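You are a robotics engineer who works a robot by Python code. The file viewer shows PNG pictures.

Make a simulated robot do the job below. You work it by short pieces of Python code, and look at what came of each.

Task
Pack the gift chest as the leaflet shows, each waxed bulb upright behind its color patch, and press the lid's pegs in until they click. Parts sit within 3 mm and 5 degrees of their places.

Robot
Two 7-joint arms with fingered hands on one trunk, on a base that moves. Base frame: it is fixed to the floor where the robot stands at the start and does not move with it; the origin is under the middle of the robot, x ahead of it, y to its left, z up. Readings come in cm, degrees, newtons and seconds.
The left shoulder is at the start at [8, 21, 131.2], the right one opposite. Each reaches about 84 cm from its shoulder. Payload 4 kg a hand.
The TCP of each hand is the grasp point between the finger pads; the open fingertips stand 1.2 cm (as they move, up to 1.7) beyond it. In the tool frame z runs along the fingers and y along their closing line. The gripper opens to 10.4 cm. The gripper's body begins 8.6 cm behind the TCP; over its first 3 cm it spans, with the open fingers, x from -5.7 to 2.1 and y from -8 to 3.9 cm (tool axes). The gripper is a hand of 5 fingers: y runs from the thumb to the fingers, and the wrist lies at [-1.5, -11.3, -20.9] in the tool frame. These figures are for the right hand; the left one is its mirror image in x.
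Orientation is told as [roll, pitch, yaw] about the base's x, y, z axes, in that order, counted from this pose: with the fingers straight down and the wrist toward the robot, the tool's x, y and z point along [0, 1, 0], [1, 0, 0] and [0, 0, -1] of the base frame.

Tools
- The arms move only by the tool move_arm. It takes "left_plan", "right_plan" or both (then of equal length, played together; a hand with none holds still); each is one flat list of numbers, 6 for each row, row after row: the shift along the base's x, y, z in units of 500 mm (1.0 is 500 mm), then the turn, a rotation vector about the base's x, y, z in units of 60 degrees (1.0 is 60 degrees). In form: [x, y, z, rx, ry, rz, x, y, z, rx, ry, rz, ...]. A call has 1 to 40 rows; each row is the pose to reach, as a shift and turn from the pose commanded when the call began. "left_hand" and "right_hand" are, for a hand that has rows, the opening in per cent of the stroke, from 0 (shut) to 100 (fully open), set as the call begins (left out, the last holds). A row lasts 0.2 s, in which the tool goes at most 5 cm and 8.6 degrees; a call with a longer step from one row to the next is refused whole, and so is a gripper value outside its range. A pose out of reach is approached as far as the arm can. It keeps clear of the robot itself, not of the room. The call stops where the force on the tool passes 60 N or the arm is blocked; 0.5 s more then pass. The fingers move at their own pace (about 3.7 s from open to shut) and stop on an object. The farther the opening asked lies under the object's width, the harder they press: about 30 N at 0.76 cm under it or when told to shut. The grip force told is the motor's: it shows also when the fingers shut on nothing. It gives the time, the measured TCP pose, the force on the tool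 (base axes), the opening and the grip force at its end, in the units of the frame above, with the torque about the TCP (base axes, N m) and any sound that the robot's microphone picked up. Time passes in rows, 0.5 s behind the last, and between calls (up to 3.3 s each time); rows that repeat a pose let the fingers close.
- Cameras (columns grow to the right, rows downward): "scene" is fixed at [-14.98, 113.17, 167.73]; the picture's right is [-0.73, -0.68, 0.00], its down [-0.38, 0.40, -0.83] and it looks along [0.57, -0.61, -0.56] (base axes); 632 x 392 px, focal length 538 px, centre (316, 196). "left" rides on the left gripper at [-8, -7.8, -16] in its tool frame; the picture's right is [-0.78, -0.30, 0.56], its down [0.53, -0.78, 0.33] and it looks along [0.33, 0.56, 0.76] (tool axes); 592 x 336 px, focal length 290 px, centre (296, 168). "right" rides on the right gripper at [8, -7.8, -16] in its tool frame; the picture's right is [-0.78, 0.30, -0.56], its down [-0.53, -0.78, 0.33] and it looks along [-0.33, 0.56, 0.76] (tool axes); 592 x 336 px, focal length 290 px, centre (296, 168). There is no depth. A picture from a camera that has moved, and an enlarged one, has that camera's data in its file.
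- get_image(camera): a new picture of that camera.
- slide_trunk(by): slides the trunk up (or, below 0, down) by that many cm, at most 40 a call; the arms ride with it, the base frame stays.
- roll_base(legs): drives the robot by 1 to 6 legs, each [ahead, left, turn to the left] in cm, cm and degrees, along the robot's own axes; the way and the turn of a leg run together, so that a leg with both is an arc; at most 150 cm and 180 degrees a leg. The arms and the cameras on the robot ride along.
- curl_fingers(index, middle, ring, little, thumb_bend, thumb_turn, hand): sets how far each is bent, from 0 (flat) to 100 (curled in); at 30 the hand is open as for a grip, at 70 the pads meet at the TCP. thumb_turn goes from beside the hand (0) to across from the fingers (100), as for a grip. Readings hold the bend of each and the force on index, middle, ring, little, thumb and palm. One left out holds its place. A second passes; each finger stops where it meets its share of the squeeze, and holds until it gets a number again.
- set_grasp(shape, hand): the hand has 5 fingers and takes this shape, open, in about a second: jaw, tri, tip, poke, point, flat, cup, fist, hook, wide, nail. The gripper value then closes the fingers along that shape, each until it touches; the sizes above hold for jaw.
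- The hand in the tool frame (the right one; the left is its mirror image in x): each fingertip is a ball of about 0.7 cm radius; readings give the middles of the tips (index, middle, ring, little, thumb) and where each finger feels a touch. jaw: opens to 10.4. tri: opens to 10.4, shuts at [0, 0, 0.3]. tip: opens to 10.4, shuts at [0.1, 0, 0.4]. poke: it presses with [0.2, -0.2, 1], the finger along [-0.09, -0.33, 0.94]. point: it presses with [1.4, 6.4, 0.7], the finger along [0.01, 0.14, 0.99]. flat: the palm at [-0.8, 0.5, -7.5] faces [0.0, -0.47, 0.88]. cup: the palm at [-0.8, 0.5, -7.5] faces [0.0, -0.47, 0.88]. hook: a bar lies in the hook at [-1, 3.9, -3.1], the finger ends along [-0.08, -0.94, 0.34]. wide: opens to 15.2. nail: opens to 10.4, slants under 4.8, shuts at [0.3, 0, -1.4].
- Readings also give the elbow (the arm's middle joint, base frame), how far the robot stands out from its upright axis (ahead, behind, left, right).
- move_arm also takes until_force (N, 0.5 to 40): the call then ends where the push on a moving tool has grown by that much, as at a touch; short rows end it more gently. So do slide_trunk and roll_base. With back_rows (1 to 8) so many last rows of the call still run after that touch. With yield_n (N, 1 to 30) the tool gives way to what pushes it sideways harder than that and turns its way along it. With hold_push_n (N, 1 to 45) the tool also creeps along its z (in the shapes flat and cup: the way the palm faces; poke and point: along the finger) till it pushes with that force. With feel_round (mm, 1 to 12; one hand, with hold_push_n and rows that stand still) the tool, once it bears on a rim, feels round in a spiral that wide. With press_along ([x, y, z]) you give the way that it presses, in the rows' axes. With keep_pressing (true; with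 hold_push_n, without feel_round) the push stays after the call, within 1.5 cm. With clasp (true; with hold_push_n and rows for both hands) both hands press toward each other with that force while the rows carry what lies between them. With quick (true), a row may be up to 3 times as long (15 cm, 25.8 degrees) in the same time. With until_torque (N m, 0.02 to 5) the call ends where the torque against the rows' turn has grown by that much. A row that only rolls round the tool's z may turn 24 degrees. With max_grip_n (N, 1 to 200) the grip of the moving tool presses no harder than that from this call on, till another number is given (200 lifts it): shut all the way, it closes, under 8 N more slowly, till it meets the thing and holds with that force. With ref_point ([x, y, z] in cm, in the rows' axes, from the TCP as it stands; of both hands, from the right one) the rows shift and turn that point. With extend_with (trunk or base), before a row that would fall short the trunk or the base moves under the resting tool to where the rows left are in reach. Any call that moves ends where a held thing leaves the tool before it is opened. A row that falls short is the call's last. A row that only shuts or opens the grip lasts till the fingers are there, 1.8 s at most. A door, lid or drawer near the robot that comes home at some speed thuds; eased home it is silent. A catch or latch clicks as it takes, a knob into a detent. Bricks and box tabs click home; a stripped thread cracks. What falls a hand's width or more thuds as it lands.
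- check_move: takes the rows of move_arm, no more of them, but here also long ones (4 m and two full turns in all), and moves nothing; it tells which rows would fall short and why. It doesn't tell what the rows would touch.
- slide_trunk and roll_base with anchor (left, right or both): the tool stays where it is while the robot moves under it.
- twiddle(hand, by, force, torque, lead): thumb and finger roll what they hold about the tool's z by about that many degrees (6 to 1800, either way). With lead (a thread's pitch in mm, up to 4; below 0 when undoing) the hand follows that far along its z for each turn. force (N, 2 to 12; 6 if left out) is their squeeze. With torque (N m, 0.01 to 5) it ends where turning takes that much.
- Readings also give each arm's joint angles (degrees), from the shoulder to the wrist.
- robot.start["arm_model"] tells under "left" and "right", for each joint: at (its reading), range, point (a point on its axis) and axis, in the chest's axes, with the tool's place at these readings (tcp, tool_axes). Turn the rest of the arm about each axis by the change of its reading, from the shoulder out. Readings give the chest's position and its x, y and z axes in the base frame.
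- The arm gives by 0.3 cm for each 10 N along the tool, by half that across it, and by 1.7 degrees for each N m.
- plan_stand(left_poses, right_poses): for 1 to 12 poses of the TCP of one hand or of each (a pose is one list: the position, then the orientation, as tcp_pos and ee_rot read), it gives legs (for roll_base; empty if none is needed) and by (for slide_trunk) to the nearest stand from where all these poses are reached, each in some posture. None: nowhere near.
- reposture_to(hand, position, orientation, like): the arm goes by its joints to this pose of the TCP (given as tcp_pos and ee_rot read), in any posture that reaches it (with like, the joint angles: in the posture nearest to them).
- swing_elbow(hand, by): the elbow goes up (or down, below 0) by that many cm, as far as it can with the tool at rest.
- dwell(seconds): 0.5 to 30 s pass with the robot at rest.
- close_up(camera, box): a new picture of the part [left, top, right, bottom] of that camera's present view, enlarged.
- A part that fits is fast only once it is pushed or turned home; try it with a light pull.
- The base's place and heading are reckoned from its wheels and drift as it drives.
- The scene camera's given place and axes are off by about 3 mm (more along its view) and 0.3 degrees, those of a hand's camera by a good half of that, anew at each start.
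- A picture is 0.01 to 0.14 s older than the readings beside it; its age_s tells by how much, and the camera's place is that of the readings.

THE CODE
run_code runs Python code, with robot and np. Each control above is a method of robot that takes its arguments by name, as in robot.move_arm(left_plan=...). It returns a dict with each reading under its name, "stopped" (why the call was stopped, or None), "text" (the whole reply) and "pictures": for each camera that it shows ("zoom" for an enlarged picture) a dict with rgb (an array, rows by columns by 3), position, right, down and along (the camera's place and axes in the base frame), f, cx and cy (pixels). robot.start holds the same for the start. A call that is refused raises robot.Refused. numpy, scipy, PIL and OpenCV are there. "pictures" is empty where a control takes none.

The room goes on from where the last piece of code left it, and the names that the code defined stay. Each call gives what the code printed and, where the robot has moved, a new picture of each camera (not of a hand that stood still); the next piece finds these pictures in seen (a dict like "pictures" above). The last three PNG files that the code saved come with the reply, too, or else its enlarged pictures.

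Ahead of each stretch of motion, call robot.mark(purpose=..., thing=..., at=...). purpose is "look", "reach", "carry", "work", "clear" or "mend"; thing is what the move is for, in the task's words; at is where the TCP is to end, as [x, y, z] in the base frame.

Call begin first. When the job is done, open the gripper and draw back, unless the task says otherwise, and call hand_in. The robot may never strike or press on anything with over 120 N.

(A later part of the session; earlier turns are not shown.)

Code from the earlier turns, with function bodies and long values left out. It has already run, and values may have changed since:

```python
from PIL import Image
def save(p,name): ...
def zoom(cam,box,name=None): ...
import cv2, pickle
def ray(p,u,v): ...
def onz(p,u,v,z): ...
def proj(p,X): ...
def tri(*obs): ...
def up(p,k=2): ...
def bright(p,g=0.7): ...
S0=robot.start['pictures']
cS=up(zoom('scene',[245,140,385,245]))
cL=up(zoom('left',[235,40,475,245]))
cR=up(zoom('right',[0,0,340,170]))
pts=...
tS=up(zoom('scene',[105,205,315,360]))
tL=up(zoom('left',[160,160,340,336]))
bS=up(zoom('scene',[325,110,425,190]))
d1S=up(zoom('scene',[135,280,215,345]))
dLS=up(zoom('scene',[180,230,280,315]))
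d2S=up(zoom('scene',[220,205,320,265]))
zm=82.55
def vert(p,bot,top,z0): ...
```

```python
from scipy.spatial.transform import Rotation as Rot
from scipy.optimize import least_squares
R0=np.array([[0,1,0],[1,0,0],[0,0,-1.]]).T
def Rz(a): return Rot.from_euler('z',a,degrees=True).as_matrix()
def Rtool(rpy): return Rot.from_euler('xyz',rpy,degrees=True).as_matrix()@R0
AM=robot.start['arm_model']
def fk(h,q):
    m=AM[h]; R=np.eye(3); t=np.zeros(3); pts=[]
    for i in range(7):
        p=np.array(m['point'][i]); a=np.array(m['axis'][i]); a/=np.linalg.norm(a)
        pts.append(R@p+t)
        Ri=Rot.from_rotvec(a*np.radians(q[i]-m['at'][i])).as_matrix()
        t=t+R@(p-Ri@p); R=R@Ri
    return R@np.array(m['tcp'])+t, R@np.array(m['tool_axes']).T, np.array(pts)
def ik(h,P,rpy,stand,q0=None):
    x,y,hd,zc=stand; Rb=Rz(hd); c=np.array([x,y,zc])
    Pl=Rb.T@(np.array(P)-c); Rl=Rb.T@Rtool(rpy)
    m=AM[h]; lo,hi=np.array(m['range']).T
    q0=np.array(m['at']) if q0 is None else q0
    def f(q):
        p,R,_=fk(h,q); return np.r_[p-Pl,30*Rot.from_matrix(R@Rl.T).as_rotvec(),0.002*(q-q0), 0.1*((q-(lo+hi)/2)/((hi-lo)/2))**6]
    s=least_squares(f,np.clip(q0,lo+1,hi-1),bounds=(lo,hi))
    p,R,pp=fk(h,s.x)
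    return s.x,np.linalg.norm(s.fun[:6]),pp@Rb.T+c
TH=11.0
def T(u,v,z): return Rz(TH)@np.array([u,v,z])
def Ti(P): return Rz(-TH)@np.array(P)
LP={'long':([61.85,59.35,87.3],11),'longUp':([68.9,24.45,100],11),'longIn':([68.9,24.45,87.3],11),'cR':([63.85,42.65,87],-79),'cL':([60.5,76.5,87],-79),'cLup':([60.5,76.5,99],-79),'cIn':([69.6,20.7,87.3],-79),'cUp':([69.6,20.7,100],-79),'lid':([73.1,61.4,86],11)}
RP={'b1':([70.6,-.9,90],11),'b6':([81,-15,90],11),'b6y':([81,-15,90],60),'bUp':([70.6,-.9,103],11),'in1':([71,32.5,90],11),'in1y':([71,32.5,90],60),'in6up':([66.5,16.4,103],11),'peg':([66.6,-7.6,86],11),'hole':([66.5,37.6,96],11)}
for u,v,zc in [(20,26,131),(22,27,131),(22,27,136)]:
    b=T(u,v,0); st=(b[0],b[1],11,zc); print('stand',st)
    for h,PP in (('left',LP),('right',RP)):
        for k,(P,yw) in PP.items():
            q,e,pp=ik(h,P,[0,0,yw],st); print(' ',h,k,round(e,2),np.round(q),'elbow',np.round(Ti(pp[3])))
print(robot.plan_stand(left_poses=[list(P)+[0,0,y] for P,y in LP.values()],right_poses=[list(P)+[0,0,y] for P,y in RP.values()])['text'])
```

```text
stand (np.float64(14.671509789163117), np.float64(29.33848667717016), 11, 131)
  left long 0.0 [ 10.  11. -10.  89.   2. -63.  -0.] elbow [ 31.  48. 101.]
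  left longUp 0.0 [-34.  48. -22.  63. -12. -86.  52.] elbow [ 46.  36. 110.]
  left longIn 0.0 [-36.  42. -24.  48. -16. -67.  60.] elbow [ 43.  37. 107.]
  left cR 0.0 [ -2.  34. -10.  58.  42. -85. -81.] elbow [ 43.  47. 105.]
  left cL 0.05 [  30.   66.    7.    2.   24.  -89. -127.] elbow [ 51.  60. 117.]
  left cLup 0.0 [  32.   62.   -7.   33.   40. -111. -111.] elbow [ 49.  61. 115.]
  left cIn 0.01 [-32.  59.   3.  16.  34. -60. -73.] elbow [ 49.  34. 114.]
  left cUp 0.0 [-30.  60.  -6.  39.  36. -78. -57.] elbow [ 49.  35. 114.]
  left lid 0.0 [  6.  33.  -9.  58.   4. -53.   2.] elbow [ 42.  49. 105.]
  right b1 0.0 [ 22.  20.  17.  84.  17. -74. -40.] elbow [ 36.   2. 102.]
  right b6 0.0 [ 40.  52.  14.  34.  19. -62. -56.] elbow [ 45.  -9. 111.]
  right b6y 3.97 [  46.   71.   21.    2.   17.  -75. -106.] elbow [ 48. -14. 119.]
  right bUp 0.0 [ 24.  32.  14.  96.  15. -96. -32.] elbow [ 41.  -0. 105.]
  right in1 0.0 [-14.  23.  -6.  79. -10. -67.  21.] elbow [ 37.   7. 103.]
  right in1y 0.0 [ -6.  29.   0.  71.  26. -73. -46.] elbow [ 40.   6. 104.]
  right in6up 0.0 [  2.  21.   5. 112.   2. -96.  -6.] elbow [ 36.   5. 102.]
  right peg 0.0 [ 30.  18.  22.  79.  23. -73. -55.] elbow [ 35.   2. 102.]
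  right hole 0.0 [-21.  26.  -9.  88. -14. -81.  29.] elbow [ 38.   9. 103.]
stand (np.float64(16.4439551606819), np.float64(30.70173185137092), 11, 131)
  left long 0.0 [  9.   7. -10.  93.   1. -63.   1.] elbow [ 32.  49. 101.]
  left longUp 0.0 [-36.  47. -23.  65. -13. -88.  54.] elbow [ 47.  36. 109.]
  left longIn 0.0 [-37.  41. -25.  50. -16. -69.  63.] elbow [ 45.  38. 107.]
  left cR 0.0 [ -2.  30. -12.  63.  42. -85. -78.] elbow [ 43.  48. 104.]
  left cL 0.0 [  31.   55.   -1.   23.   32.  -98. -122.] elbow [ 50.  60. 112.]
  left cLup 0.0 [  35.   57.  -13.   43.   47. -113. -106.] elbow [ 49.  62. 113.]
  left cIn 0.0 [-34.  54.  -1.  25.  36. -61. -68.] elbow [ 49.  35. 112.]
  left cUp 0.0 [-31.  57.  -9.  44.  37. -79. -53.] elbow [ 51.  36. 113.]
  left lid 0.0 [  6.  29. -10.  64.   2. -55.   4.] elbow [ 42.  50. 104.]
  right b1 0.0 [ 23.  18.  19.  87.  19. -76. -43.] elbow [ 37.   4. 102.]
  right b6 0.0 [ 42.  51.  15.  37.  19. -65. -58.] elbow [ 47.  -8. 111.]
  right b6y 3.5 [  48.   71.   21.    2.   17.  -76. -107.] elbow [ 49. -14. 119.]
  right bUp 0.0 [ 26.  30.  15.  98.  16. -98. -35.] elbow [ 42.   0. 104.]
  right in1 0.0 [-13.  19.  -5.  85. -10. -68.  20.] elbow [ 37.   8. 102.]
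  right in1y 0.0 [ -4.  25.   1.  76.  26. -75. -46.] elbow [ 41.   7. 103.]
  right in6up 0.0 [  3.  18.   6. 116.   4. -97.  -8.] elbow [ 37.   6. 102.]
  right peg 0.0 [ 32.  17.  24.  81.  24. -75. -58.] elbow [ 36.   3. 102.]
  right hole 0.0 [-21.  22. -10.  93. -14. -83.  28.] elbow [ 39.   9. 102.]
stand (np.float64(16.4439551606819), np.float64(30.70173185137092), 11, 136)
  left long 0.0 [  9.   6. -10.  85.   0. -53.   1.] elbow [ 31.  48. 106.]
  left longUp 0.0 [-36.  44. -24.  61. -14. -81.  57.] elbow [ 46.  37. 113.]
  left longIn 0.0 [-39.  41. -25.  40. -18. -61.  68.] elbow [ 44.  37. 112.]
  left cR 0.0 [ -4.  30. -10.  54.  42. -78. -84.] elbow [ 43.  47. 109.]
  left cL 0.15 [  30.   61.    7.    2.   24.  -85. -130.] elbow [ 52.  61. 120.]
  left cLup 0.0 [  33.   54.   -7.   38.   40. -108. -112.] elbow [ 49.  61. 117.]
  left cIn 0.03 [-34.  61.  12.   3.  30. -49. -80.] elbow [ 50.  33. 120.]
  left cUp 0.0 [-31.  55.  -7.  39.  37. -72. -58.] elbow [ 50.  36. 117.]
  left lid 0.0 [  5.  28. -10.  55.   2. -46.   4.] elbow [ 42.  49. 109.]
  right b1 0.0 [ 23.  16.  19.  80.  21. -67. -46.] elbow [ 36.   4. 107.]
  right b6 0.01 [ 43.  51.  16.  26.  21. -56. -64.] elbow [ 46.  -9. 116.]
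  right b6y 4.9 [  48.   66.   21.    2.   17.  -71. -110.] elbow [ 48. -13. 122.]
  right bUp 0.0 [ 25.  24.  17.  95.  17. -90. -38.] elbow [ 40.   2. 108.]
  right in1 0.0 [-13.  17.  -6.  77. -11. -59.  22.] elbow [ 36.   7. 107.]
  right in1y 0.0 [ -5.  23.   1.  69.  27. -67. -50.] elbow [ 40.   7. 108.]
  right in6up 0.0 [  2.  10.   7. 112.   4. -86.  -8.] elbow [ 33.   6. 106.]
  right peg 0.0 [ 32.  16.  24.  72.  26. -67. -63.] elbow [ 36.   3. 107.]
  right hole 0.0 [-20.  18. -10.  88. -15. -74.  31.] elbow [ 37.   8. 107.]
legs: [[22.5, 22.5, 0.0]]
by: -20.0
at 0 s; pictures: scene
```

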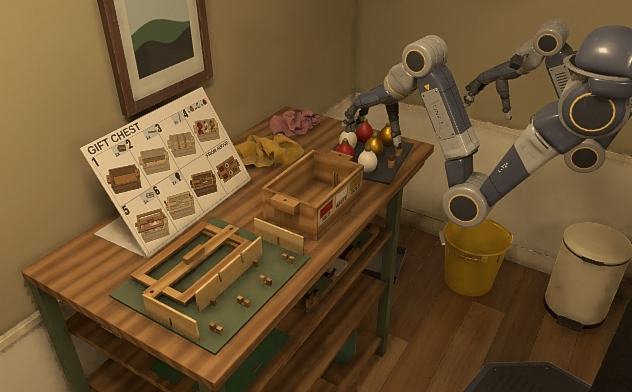

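```python
import time,datetime
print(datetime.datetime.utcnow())
SZ={'scene':(632,392),'left':(592,336),'right':(592,336)}
def mosaic(cam,box,k=4):
    W,H=SZ[cam]; w,h=W//k,H//k
    nx=int(np.ceil((box[2]-box[0])/w)); ny=int(np.ceil((box[3]-box[1])/h))
    nx=min(nx,k);ny=min(ny,k)
    x0=int(np.clip(round((box[0]+box[2]-nx*w)/2),0,W-nx*w)); y0=int(np.clip(round((box[1]+box[3]-ny*h)/2),0,H-ny*h))
    rows=[];first=None
    for j in range(ny):
        r=[]
        for i in range(nx):
            p=zoom(cam,[x0+i*w,y0+j*h,x0+(i+1)*w,y0+(j+1)*h]); r.append(p['rgb'])
            if first is None: first=p
        rows.append(np.hstack(r))
    q=dict(first); q['rgb']=np.vstack(rows); q['cam']=cam; return q
def crop(p,box,k=1):
    x0,y0,x1,y1=[int(round(a)) for a in box]; H,W=p['rgb'].shape[:2]
    x0=max(x0,0);y0=max(y0,0);x1=min(x1,W);y1=min(y1,H)
    q=dict(p); q['rgb']=p['rgb'][y0:y1,x0:x1].copy(); q['cx']=p['cx']-x0; q['cy']=p['cy']-y0
    return up(q,k) if k!=1 else q
t=time.time()
M0S=mosaic('scene',[100,100,440,360]); M0L=mosaic('left',[150,0,592,336]); M0R=mosaic('right',[0,0,400,168])
print(time.time()-t,M0S['rgb'].shape,M0S['f'],M0S['cx'],M0L['f'],M0L['cx'])
q=crop(M0R,[700,0,1400,600],1.7);save(bright(q),'a.png');bR=q
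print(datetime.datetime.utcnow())
for z in (20,25,30,35): print(z,[onz(S0['scene'],*a,z) for a in [(466,390),(490,362),(553,360),(598,390)]])
```

```text
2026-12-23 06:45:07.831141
9.36964225769043 (1176, 1896, 3) 2154.0 1132.0 1161.6 592.0
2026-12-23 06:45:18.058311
20 [array([24.71,  0.59, 20.  ]), array([ 24.5, -14.8,  20. ]), array([  9.33, -30.2 ,  20.  ]), array([ -6.18, -28.42,  20.  ])]
25 [array([23.36,  4.4 , 25.  ]), array([ 23.17, -10.47,  25.  ]), array([  8.51, -25.35,  25.  ]), array([ -6.47, -23.63,  25.  ])]
30 [array([22.02,  8.21, 30.  ]), array([21.83, -6.14, 30.  ]), array([  7.68, -20.5 ,  30.  ]), array([ -6.77, -18.84,  30.  ])]
35 [array([20.68, 12.02, 35.  ]), array([20.5 , -1.81, 35.  ]), array([  6.86, -15.64,  35.  ]), array([ -7.07, -14.04,  35.  ])]
at 0 s; pictures: a.png
```

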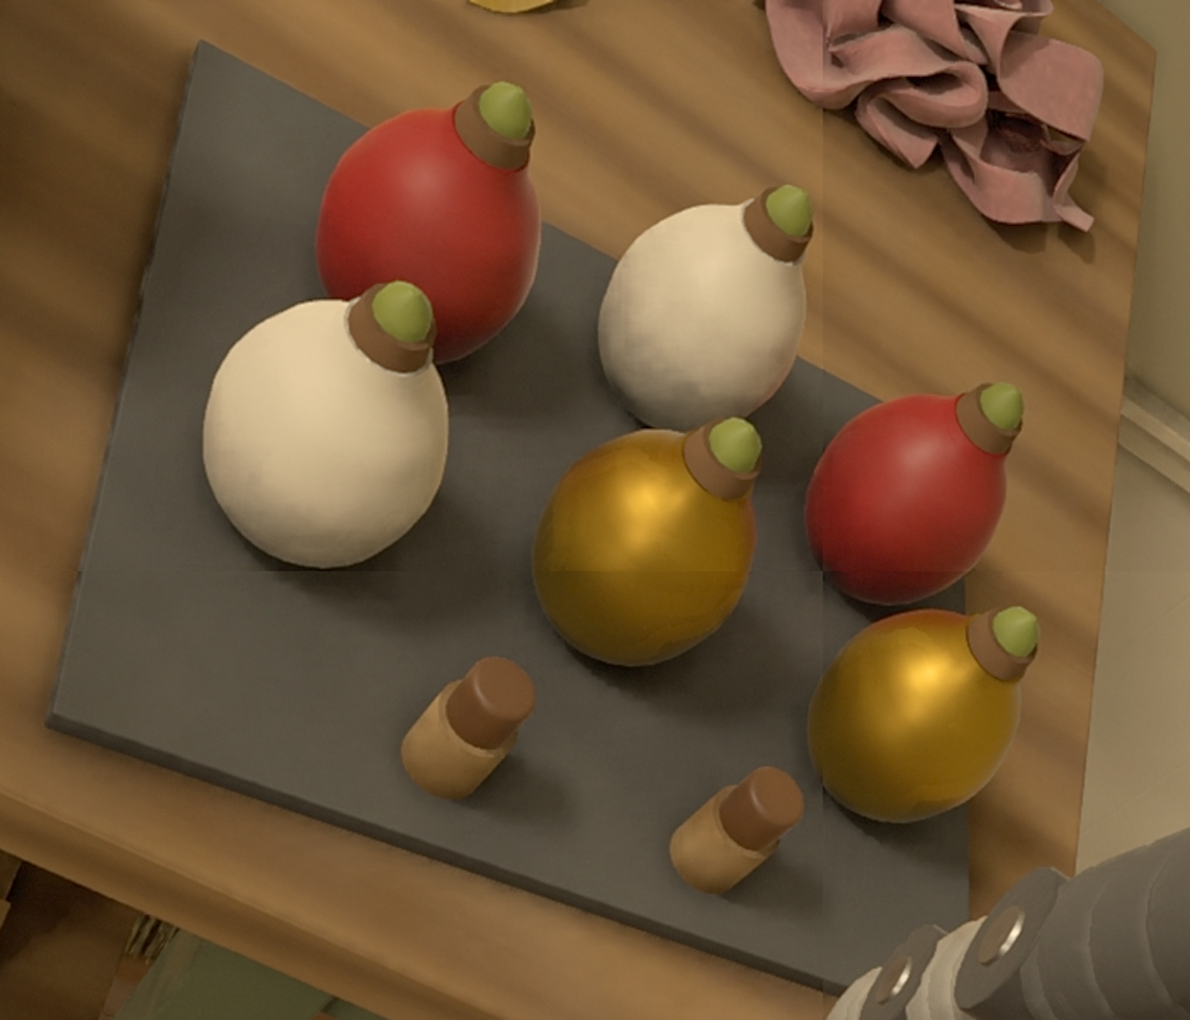

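```python
b=T(26,26,0); d=Rz(-5.5)@(b-np.array([.15,.14,0]))/0.9985
endL=b+Rz(11)@(np.array(robot.start['left_tcp_pos'])-[.15,.14,0])
robot.mark(purpose='reach',thing='long divider',at=[float(a) for a in endL])
r=robot.roll_base(legs=[[float(d[0]),float(d[1]),11.0]]); print(b,r['text']); last=r
```

```text
[20.56 30.48  0.  ] t: 2.9
left_tcp_pos: [64.15, 63.99, 111.9]
left_ee_rot: [-0.2, 0.1, 11.2]
left_ft_force: [-0.2, -0.6, -0.5]
left_moment: [0.01, -0.01, -0.01]
left_finger_gap: 10.38
left_finger_force: 0.1
left_shape: jaw
left_bend: [30.0, 30.0, 30.0, 30.0, 30.0, 97.0]
left_finger forces: [0.0, 0.0, 0.0, 0.1, 0.0, 0.0]
left_fingertips: [[-0.62, 5.78, 0.28], [1.08, 5.89, 0.46], [2.79, 5.94, -0.05], [4.3, 5.68, -1.89], [0.01, -5.91, 0.19]]
left_joint angles: [14.1, 37.9, -5.4, 111.2, 9.2, -111.8, -2.3]
left_elbow: [39.02, 59.63, 106.37]
right_tcp_pos: [62.81, 27.05, 108.33]
right_ee_rot: [-0.1, 0.2, 11.4]
right_ft_force: [0.3, -0.3, 0.5]
right_moment: [-0.03, -0.02, -0.03]
right_finger_gap: 10.35
right_finger_force: 0.1
right_shape: jaw
right_bend: [30.0, 30.0, 30.0, 30.0, 30.0, 97.0]
right_finger forces: [0.0, 0.1, 0.0, 0.0, 0.0, 0.0]
right_fingertips: [[0.6, 5.75, 0.27], [-1.13, 5.89, 0.4], [-2.86, 5.92, -0.05], [-4.18, 5.69, -1.91], [0.0, -5.94, 0.17]]
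right_joint angles: [-14.6, 22.1, -6.4, 127.2, -11.2, -113.8, 13.4]
right_elbow: [40.55, 14.96, 102.73]
trunk travel left (down, up): [-68.7, 15.3]
robot x, y, heading: [20.15, 30.05, 11.4]
stands out: [57.4, 27.0, 30.9, 28.8]
chest position: [20.34, 30.37, 131.13]
chest axes: [[0.9807, 0.1956, -0.0024], [-0.1956, 0.9807, -0.0006], [0.0022, 0.0011, 1.0]]
at 3 s; pictures: scene, right, left
```

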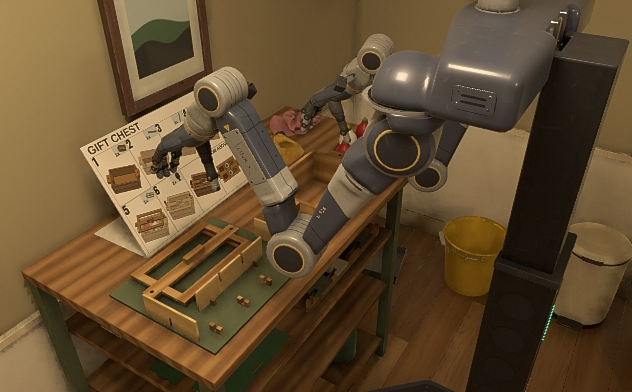

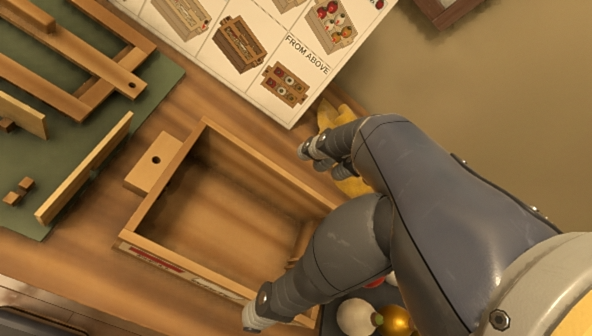

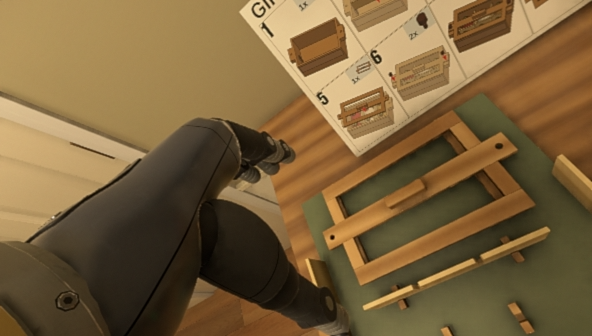

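```python
M1L=mosaic('left',[290,84,592,336]); M1R=mosaic('right',[0,0,440,336]); M1S=mosaic('scene',[100,100,440,360])
def sub(M,cam,box,k):
    # box in native px
    W,H=SZ[cam]; f0={'scene':538.5}.get(cam,290.4); s=M['f']/f0
    return crop(M,[(box[0]-W/2)*s+M['cx'],(box[1]-H/2)*s+M['cy'],(box[2]-W/2)*s+M['cx'],(box[3]-H/2)*s+M['cy']],k)
l1=sub(M1L,'left',[295,85,592,336],1.2); save(bright(l1),'a.png')
r1=sub(M1R,'right',[0,20,230,250],1.3); save(bright(r1),'b.png')
r2=sub(M1R,'right',[100,105,430,336],1.0); save(bright(r2,.55),'c.png')
```

```text
at 3 s; pictures: a.png, b.png, c.png
```

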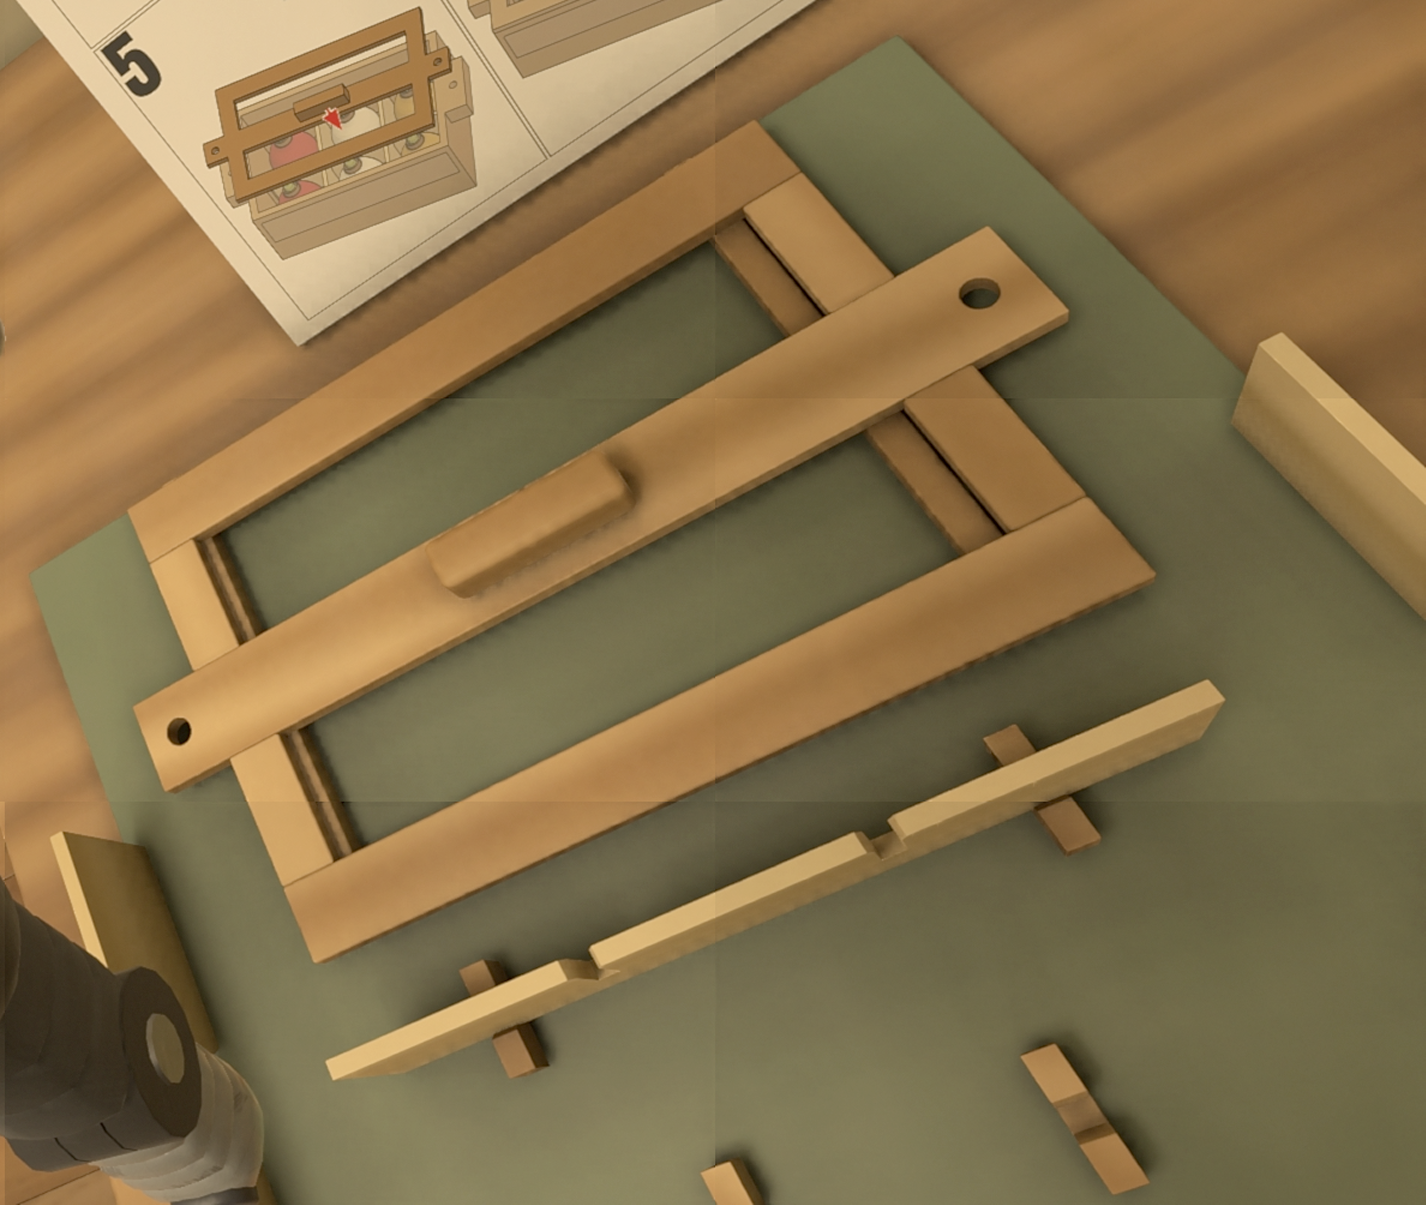

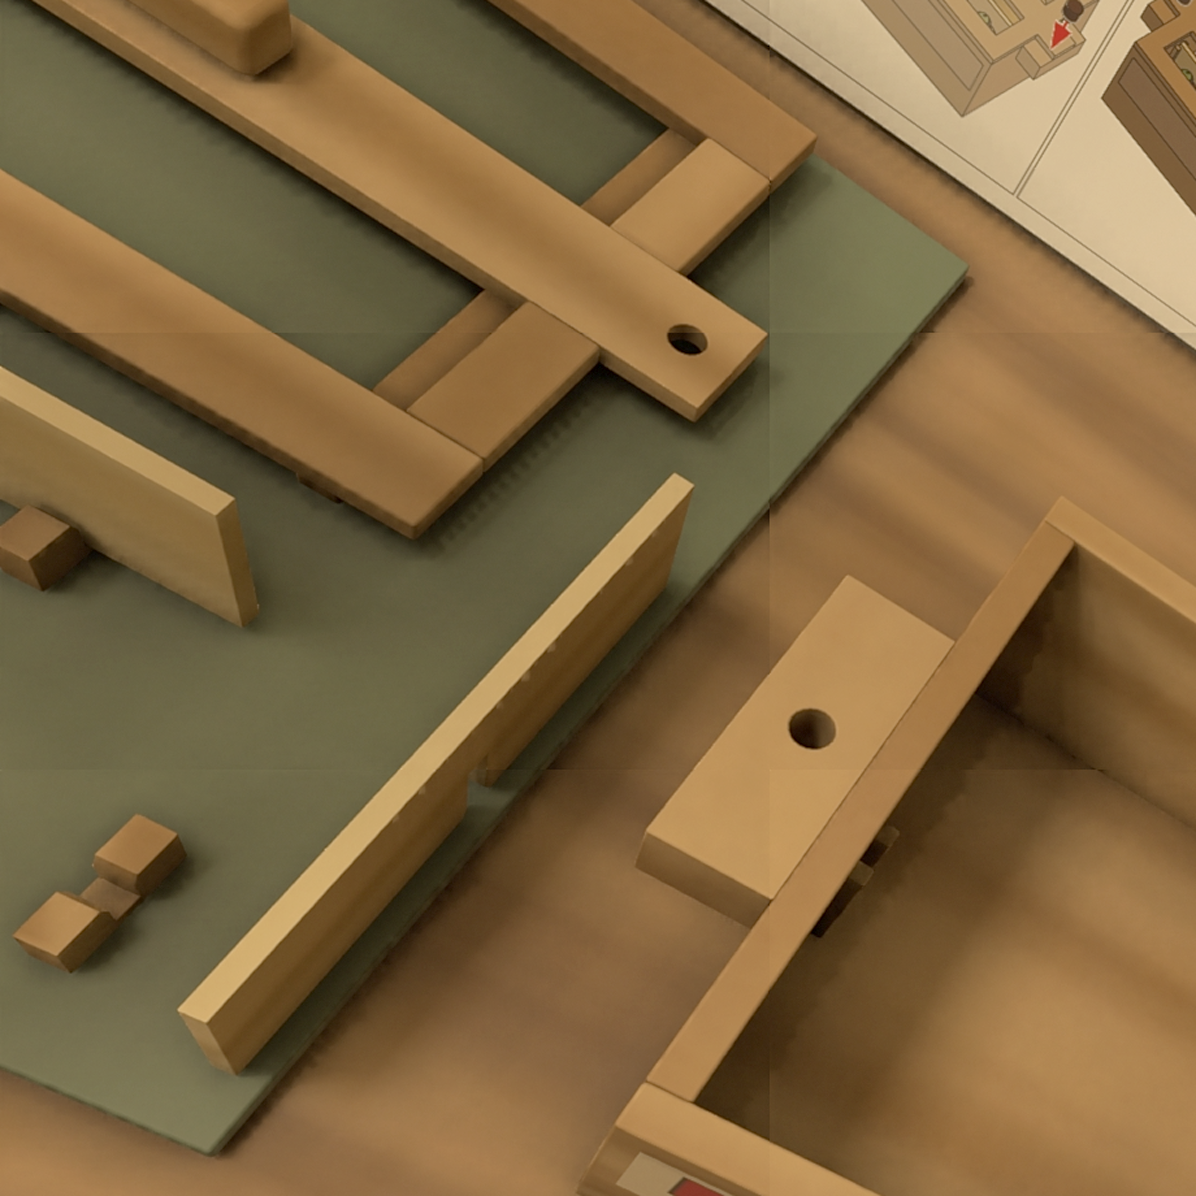

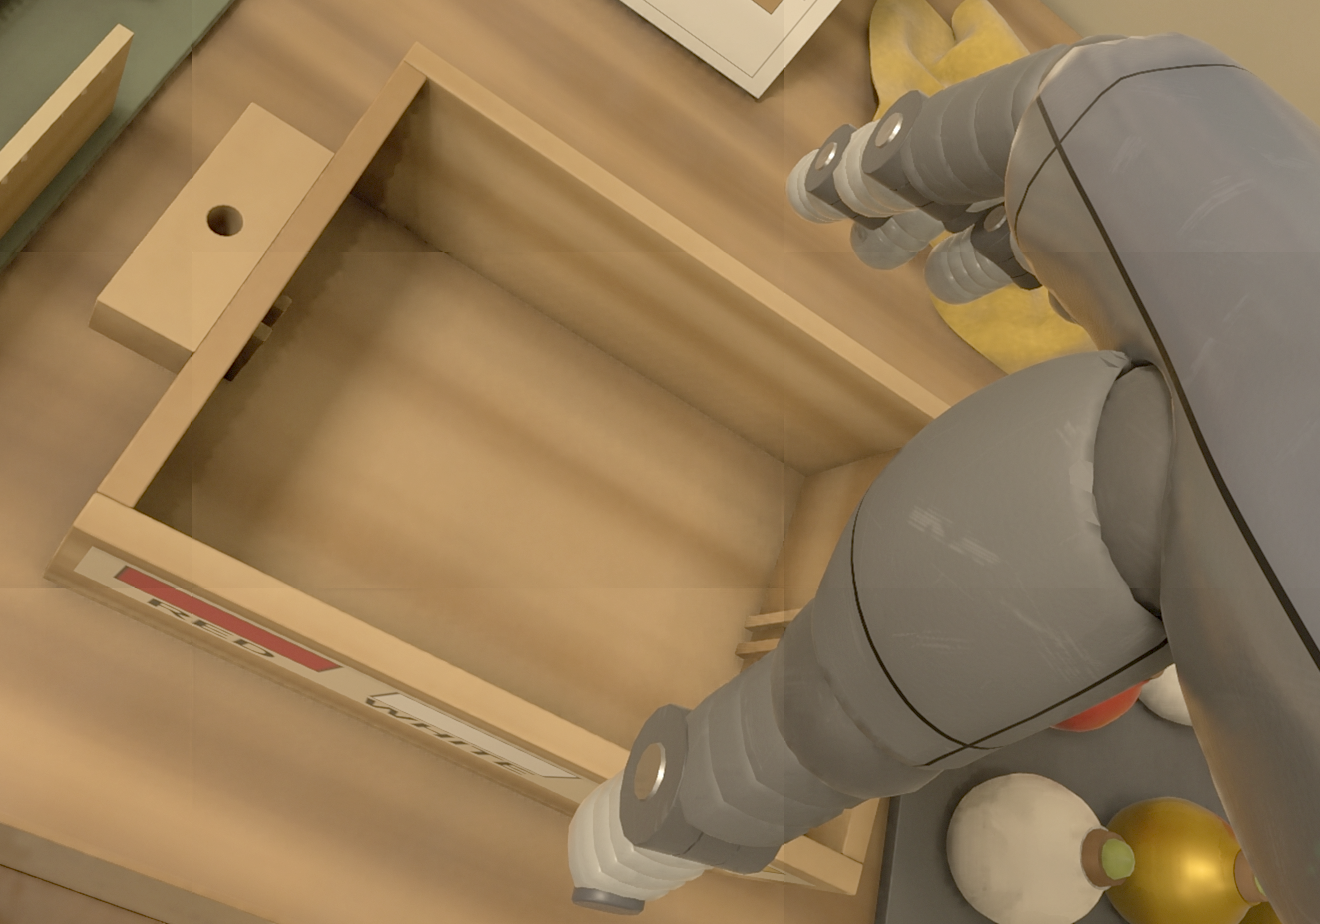

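```python
def tag(ps,cam,ep):
    for p in ps: p['cam']=cam;p['ep']=ep
tag([cS,tS,bS,d1S,d2S,dLS,M0S,M1S],'scene',0); tag([cL,tL,M0L],'left',0); tag([cR,bR,M0R],'right',0); tag([l1,M1L],'left',1); tag([r1,r2,M1R],'right',1)
OBS={
'holeL':('rim',[(cS,409,450),(cL,323,498),(r1,812,728.5)]),
'holeR':('rim',[(cS,818.5,113),(cL,749.5,99),(bS,289,442)]),
'topFL':('rim',[(cS,644,509),(cL,415,613),(r1,615,1126)]),
'topBL':('rim',[(cS,233,360),(r1,1061,496)]),
'inBL':('rim',[(cS,272,359),(r1,1076,543)]),
'inFL':('rim',[(cS,636,488),(r1,694,1100),(cL,421,582)]),
'topFR':('rim',[(cS,997,189),(cL,864,225),(cR,472,16),(r2,855,895)]),
'topBR':('rim',[(cS,614,71),(cL,617,41)]),
'earLF':('rim',[(cS,475,501),(r1,647,832)]),
'earLB':('rim',[(cS,302,435),(r1,848,575),(cL,282,466)]),
'botFR':('tab',[(cS,984,424),(cL,903,331),(cR,441,197)]),
'botFL':('tab',[(cS,645,759),(cL,522,647),(r2,44,579)]),
'floorBR':(None,[(cS,624,299),(r2,806,476)]),
'matFL':('mat',[(cS,1189,324),(cL,1166,220),(bR,48,716)]),
'gmFR':('mat',[(d2S,1145,659),(tL,833,420),(r1,214,1155)]),
'gmBR':('mat',[(tS,654,59),(l1,896,35),(r1,968,268)]),
'gmBL':('mat',[(tS,121,456),(l1,29,576)]),
'lidHR':('lid',[(d2S,141,312),(tL,582,120),(l1,979.5,293.5),(r1,687,340)]),
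'lidHL':('lid',[(d1S,353,143),(l1,179,731)]),
'lidFR':('lid',[(l1,1156,574),(r1,414,527)]),
'lidFL':('lid',[(d1S,748,277),(l1,315,962)]),
'lidBL':('lid',[(tS,228,354),(l1,127,511)]),
'lidBR':('lid',[(tS,597,83),(l1,755,120),(r1,816,136)]),
'tabRB':('lid',[(d2S,121,255),(l1,990,226),(r1,768,334)]),
'dL_LB':('dl',[(dLS,308,576),(l1,325,1061)]),
'dL_LF':('dl',[(dLS,325,584),(l1,332,1079)]),
'dL_RB':('dl',[(dLS,907,60),(l1,1209,680),(r1,235,498)]),
'dL_RF':('dl',[(dLS,921,66),(l1,1225,699),(r1,217,514)]),
'd2_BL':('dc',[(d2S,429,186),(l1,1259,344),(r1,674,473)]),
'd2_BR':('dc',[(d2S,444,174),(l1,1281,332),(r1,694,485),(tL,617,138)]),
'd2_FL':('dc',[(d2S,1048,430),(r1,178,1010)]),
'd2_FR':('dc',[(d2S,1062,417),(r1,207,1021)]),
'd1_BL':('dc',[(d1S,237,181),(l1,51,838)]),
'd1_BR':('dc',[(d1S,259,163),(l1,64,831)]),
'peg1':(None,[(bS,797,446),(bR,503,689)]),
}
ZG=['rim','tab','mat','lid','dl','dc']
CAL={'scene':np.zeros(6),'left':np.zeros(6),'right':np.zeros(6),'drift':np.zeros(3)}
def fix(p,C=None):
    C=C or CAL; c=C[p['cam']]; A=np.array([p['right'],p['down'],p['along']],float).T
    U,_,Vt=np.linalg.svd(A);A=U@Vt
    o=np.array(p['position'])+A@c[:3]; A=A@Rot.from_rotvec(np.radians(c[3:])).as_matrix()
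    if p.get('ep',1)==0 or p['cam']=='scene':
        d=C['drift']; c0=np.array([20,30,0.]); o=Rz(d[2])@(o-c0)+c0+[d[0],d[1],0]; A=Rz(d[2])@A
    q=dict(p); q.update(position=o,right=A[:,0],down=A[:,1],along=A[:,2]); return q
def bundle(OBS,extra=None):
    names=list(OBS); X0=np.array([tri(*OBS[n][1])[0] for n in names])
    views=sorted({(p['cam'],tuple(np.round(p['position'],0))) for n in names for p,_,_ in OBS[n][1] if p['cam']!='scene'})
    z0=[np.mean([X0[i,2] for i,n in enumerate(names) if OBS[n][0]==g]) for g in ZG]
    def unpack(x):
        C={'scene':x[:6],'left':x[6:12],'right':x[12:18],'drift':x[18:21]}; k=21+len(ZG)
        return C,x[21:k],x[k:k+6*len(views)].reshape(-1,6),x[k+6*len(views):].reshape(-1,3)
    def f(x,rep=False):
        C,zg,V,X=unpack(x); cache={}
        res=[C['scene']/[.3,.3,.5,.3,.3,.3],C['left']/.17,C['right']/.17,C['drift']/[.5,.5,.5],(V/[.03,.03,.03,.06,.06,.06]).ravel()]
        for i,n in enumerate(names):
            g,ob=OBS[n]; e=[]
            for p,u,v in ob:
                if id(p) not in cache:
                    C2=dict(C)
                    if p['cam']!='scene': C2[p['cam']]=C[p['cam']]+V[views.index((p['cam'],tuple(np.round(p['position'],0))))]
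                    cache[id(p)]=fix(p,C2)
                e.append(proj(cache[id(p)],X[i])-[u+.5,v+.5])
            res.append(np.ravel(e)/1.5)
            if g: res.append([(X[i,2]-zg[ZG.index(g)])/0.015])
            if rep: print(n,X[i],np.round(np.linalg.norm(e,axis=1),1))
        if extra: res.append(extra(C,dict(zip(names,X))))
        return np.concatenate(res)
    s=least_squares(f,np.r_[np.zeros(21),z0,np.zeros(6*len(views)),X0.ravel()],loss='soft_l1',f_scale=2)
    f(s.x,True); C,zg,V,X=unpack(s.x); print(C,dict(zip(ZG,np.round(zg,2))),s.cost); print(V)
    return C,dict(zip(names,X))
CAL,PT=bundle(OBS)
def ang(a,b): return np.degrees(np.arctan2((a-b)[1],(a-b)[0])), np.linalg.norm(a-b)
for a,b in [('holeL','holeR'),('topFL','topFR'),('topBL','topBR'),('topBL','topFL'),('topBR','topFR'),('inBL','inFL'),('lidHL','lidHR'),('dL_LB','dL_RB'),('dL_LF','dL_RF'),('dL_RB','dL_RF'),('d2_BL','d2_FL'),('d2_FL','d2_FR')]: print(a,b,ang(PT[a],PT[b]),(PT[a]+PT[b])/2)
```

```text
holeL [66.41 37.71 92.23] [0.7 0.6 0.3]
holeR [71.52 11.18 92.23] [0.3 1.1 0.7]
topFL [58.39 34.8  92.23] [0.5 2.3 0.8]
topBL [74.87 37.99 92.23] [0.6 0.3]
inBL [74.13 36.93 92.23] [3.9 1.6]
inFL [59.49 34.12 92.23] [2.3 0.5 2.6]
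topFR [63.   10.94 92.23] [0.2 1.1 1.2 0.4]
topBR [79.48 14.09 92.23] [0.4 0.7]
earLF [62.71 38.27 92.23] [0.4 0.2]
earLB [69.58 39.62 92.24] [2.4 0.8 0.5]
botFR [63.07 10.91 81.79] [1.4 0.9 1.1]
botFL [58.41 34.74 81.79] [0.5 2.8 1.4]
floorBR [78.5  14.71 82.53] [1.3 1.4]
matFL [61.05  0.55 82.38] [0.6 1.6 1.2]
gmFR [55.08 40.44 82.38] [2.1 2.1 0.9]
gmBR [85.47 46.53 82.38] [3.6 1.8 0.5]
gmBL [78.66 81.01 82.38] [0.8 0.5]
lidHR [75.55 48.35 84.5 ] [1.2 0.9 0.6 0.6]
lidHL [70.36 74.85 84.5 ] [0.4 0.5]
lidFR [67.04 48.01 84.49] [0.5 0.7]
lidFL [62.33 71.9  84.49] [0.8 1. ]
lidBL [78.77 75.2  84.49] [0.8 0.4]
lidBR [83.47 51.28 84.5 ] [2.1 0.7 0.5]
tabRB [77.36 47.37 84.5 ] [1.5 2.1 0.2]
dL_LB [59.52 70.65 88.53] [0.3 0.3]
dL_LF [59.05 70.55 88.53] [1.1 1.3]
dL_RB [63.81 48.76 88.53] [0.5 0.4 0.9]
dL_RF [63.36 48.67 88.53] [0.5 0.3 0.5]
d2_BL [70.65 44.63 88.13] [0.7 0.4 0.3]
d2_BR [70.75 44.16 88.13] [0.4 0.3 0.1 4.4]
d2_FL [56.3  41.8  88.13] [0.3 0.3]
d2_FR [56.41 41.34 88.13] [1.1 1.1]
d1_BL [67.25 78.4  88.13] [0.6 1.1]
d1_BR [67.36 77.9  88.13] [0.8 1.5]
peg1 [66.68 -7.58 86.26] [0.5 0.4]
{'scene': array([-0.15,  0.04,  0.18, -0.03, -0.05,  0.07]), 'left': array([ 0.01, -0.12, -0.08, -0.01, -0.1 , -0.15]), 'right': array([-0.12,  0.06, -0.01,  0.04,  0.03,  0.  ]), 'drift': array([-0.37, -0.09,  0.15])} {'rim': np.float64(92.23), 'tab': np.float64(81.79), 'mat': np.float64(82.38), 'lid': np.float64(84.5), 'dl': np.float64(88.53), 'dc': np.float64(88.13)} 32.93544589522108
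[[ 0.01 -0.   -0.01  0.02  0.03 -0.01]
 [-0.01 -0.    0.   -0.02 -0.04 -0.01]
 [-0.01 -0.01 -0.    0.04 -0.01 -0.01]
 [ 0.    0.01  0.   -0.03  0.02  0.01]]
holeL holeR (np.float64(100.91204244719329), np.float64(27.02389229270676)) [68.96 24.45 92.23]
topFL topFR (np.float64(100.94131378463595), np.float64(24.30305548247883)) [60.69 22.87 92.23]
topBL topBR (np.float64(100.92838686134851), np.float64(24.333530607471747)) [77.17 26.04 92.23]
topBL topFL (np.float64(10.945910271277837), np.float64(16.78848838546442)) [66.63 36.39 92.23]
topBR topFR (np.float64(10.841874229807367), np.float64(16.78302338528204)) [71.24 12.52 92.23]
inBL inFL (np.float64(10.89573145650002), np.float64(14.903926073950618)) [66.81 35.52 92.23]
lidHL lidHR (np.float64(101.07079517171609), np.float64(27.005533083577102)) [72.95 61.6  84.5 ]
dL_LB dL_RB (np.float64(101.10351870629886), np.float64(22.30849728125677)) [61.66 59.7  88.53]
dL_LF dL_RF (np.float64(101.1627241379759), np.float64(22.296314546799778)) [61.21 59.61 88.53]
dL_RB dL_RF (np.float64(10.798580822929527), np.float64(0.4560321820802524)) [63.59 48.71 88.53]
d2_BL d2_FL (np.float64(11.157224844796042), np.float64(14.631125743628258)) [63.48 43.22 88.13]
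d2_FL d2_FR (np.float64(103.21705352625268), np.float64(0.4772466974991856)) [56.35 41.57 88.13]
at 3 s; pictures: none, as the robot has not moved
```

```python
robot.mark(purpose='reach',thing='long divider',at=[61.43,59.66,87.3])
r=robot.set_grasp(shape='tri',hand='left'); last=r
print({k:r[k] for k in r if k.startswith('left') })
p=robot.get_image(camera='left')['pictures']['left']
h=up(zoom('scene',[135,85,255,195]));save(bright(h),'a.png')
```

```text
{'left_tcp_pos': [64.14, 63.94, 111.9], 'left_ee_rot': [-0.1, 0.1, 11.2], 'left_ft_force': [0.0, 0.4, -0.7], 'left_moment': [-0.03, 0.02, 0.0], 'left_finger_gap': 10.2, 'left_finger_force': 0.0, 'left_shape': 'tri', 'left_bend': [31.0, 30.0, 92.0, 93.0, 30.0, 97.0], 'left_finger forces': [0.0, 0.1, 0.1, 0.0, 0.0, 0.0], 'left_fingertips': [[-0.8, 5.81, 0.29], [0.9, 5.89, 0.35], [2.54, -0.83, -5.11], [3.68, -0.9, -5.63], [0.0, -6.08, 0.19]], 'left_joint angles': [14.1, 37.9, -5.5, 111.2, 9.2, -111.8, -2.3], 'left_elbow': [39.26, 59.61, 106.28]}
at 4 s; pictures: scene, a.png
```

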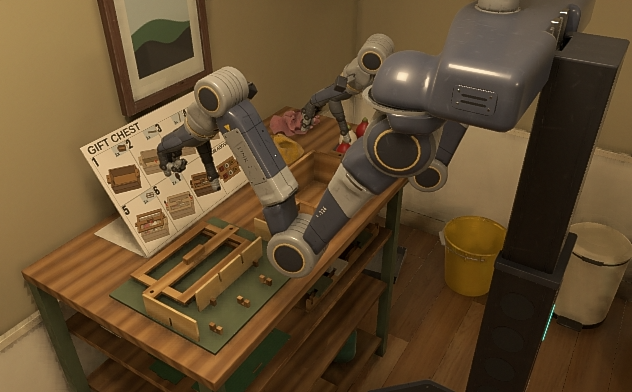

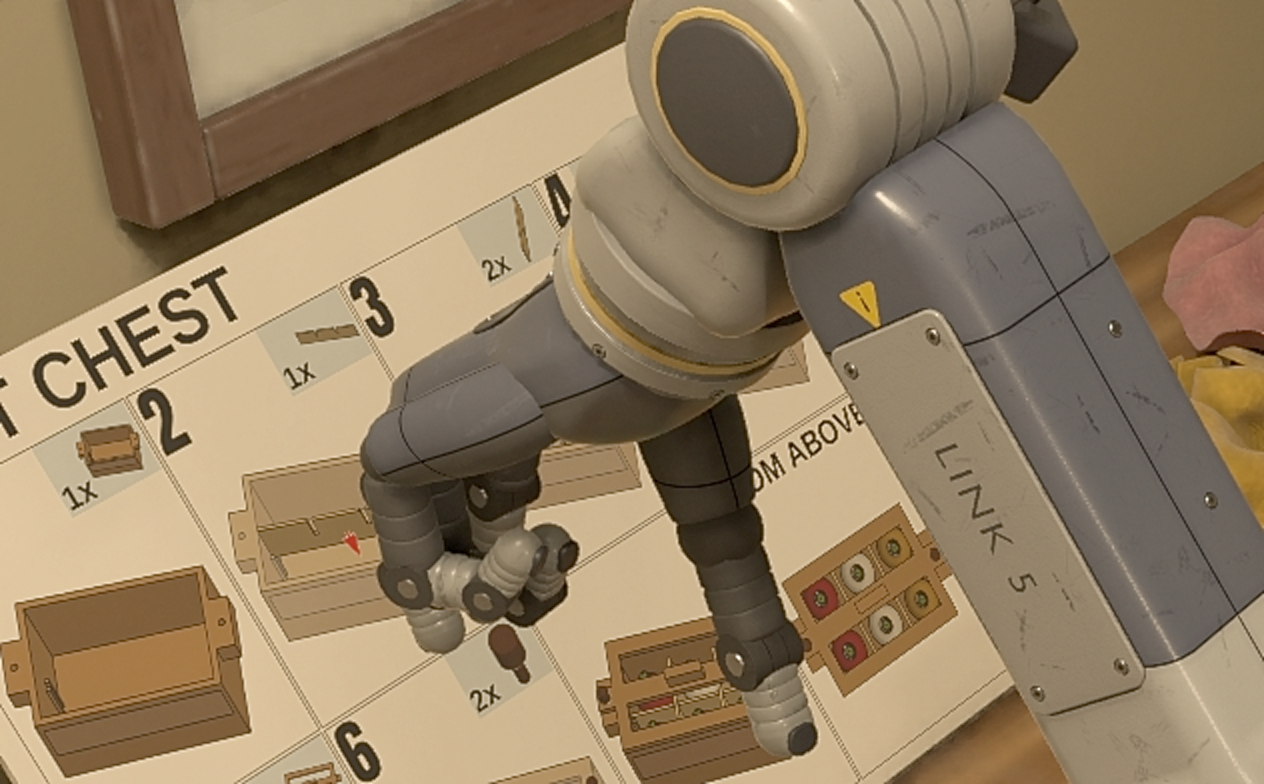

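```python
h['cam']='scene'
def pose(r,hand): return np.array(r[hand+'_tcp_pos'],float), Rtool(r[hand+'_ee_rot'])
P,R=pose(last,'left'); hf=fix(h)
def ontool(p,u,v,P,R,ax,val):
    o,d=ray(p,u,v); o=R.T@(o-P); d=R.T@d; return o+d*(val-o[ax])/d[ax]
print('tips proj',proj(hf,P+np.array(last['left_fingertips'])@R.T))
for n,u,v,x in [('lit PIP',405,587,5.3),('lit DIP',484,601,4.8),('ring DIP',528,600,2.7)]: print(n,ontool(hf,u,v,P,R,0,x))
fS,fR=fix(bS),fix(bR)
B={'W1':((567,345),(408,294)),'R1':((342,271),(514,87)),'G1':((633,216),(744,428)),'R2':((539,71),(1012,387)),'G2':((768,108),(1027,620))}
for k,(a,b) in B.items(): print(k,*tri((fS,*a),(fR,*b)))
print('W2',onz(fR,799,188,90.9))
# profile of W1 from the scene picture
X=tri((fS,567,345),(fR,408,294))[0]; dist=(X-fS['position'])@fS['along']; s=dist/fS['f']; print('cm/px',s,'body dia',(654-466)*s*1.02,'neck',(598-535)*s,(595-539)*s,'peg head',(826-768)*s*1.02)
n1=up(zoom('scene',[355,140,385,175]));n1['cam']='scene';save(bright(n1),'a.png')
print('peg2',onz(fR,775,796,86.26))
```

```text
tips proj [[492.47 593.89]
 [447.55 621.26]
 [555.38 541.01]
 [523.73 543.07]
 [793.06 722.89]]
lit PIP [ 5.3   2.07 -4.19]
lit DIP [ 4.8  -0.3  -4.26]
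ring DIP [ 2.7   0.41 -2.99]
W1 [70.63 -0.73 90.96] [0.14152753543957602, 0.14152753543957283]
R1 [78.86  0.26 91.  ] [0.05621019341170119, 0.0562101934117026]
G1 [74.52 -8.88 90.99] [0.09821592488688217, 0.09821592488687922]
R2 [ 83.32 -14.96  91.12] [0.035240731739813236, 0.0352407317398099]
G2 [ 76.16 -18.18  90.89] [0.13954474942756884, 0.1395447494275693]
W2 [83.88 -6.97 90.9 ]
cm/px 0.030396516363360774 body dia 5.828835977838062 neck 1.9149805308917287 1.7022049163482034 peg head 1.7982579080564234
peg2 [ 69.36 -15.13  86.26]
at 4 s; pictures: a.png
```

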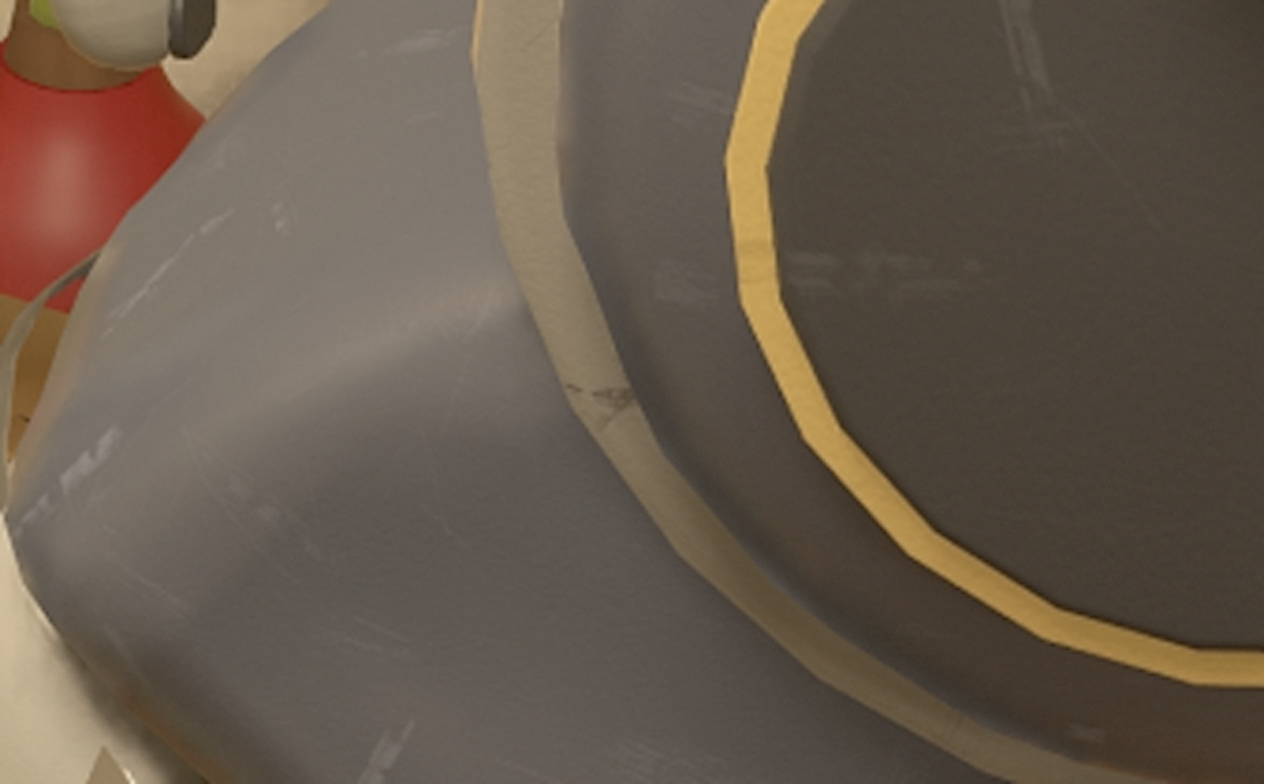

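```python
def cam_now(cam):
    p=robot.get_image(camera=cam)['pictures'][cam]; p['cam']=cam; return p
def zat(cam,X,half,p=None):
    p=p or cam_now(cam); u,v=proj(fix(p),X); W,H=SZ[cam]; hw=half; hh=half*H/W
    u=np.clip(u,hw,W-hw); v=np.clip(v,hh,H-hh)
    z=zoom(cam,[int(round(a)) for a in (u-hw,v-hh,u+hw,v+hh)]); z['cam']=cam; return z
def draw(p,segs=(),balls=(),pts=(),g=0.7,fixed=True,col=(0,255,255)):
    q=fix(p) if fixed else p; im=np.ascontiguousarray(bright(p,g)['rgb'])
    I=lambda a: tuple(int(round((x-.5)*16)) for x in a)
    for a,b in segs: cv2.line(im,I(proj(q,a)),I(proj(q,b)),col,1,cv2.LINE_AA,4)
    for c,rad in balls:
        d=c-q['position']; d/=np.linalg.norm(d); e1=np.cross(d,[0,0,1.]); e1/=np.linalg.norm(e1); e2=np.cross(d,e1)
        for t in np.linspace(0,2*np.pi,48,endpoint=False): cv2.circle(im,I(proj(q,c+rad*(np.cos(t)*e1+np.sin(t)*e2))),12,col,-1,cv2.LINE_AA,4)
    for a in pts: cv2.circle(im,I(proj(q,a)),32,(255,0,0),-1,cv2.LINE_AA,4)
    return im
def show(ims,name,cols=2):
    if not isinstance(ims,list): ims=[ims]
    H=max(i.shape[0] for i in ims); W=max(i.shape[1] for i in ims); cols=min(cols,len(ims)); rows=-(-len(ims)//cols)
    o=np.zeros((rows*H,cols*W,3),np.uint8)
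    for k,i in enumerate(ims): o[k//cols*H:k//cols*H+i.shape[0],k%cols*W:k%cols*W+i.shape[1]]=i
    Image.fromarray(o).save(name)
def tips(r,hand):
    P,R=pose(r,hand); return P+np.array(r[hand+'_fingertips'])@R.T
ims=[];FZ={}
for hand in ('left','right'):
    tp=tips(last,hand)
    for i in (0,4):
        z=zat(hand,tp[i],49); FZ[hand,i]=z; ims.append(draw(z,balls=[(t,.7) for t in tp]))
show(ims,'a.png')
ims=[]
for hand in ('left','right'):
    tp=tips(last,hand)
    for i in (1,4):
        z=zat('scene',tp[i],26); FZ['s',hand,i]=z; ims.append(draw(z,balls=[(t,.7) for t in tp]))
show(ims,'b.png'); rF=last
```

```text
at 4 s; pictures: a.png, b.png
```

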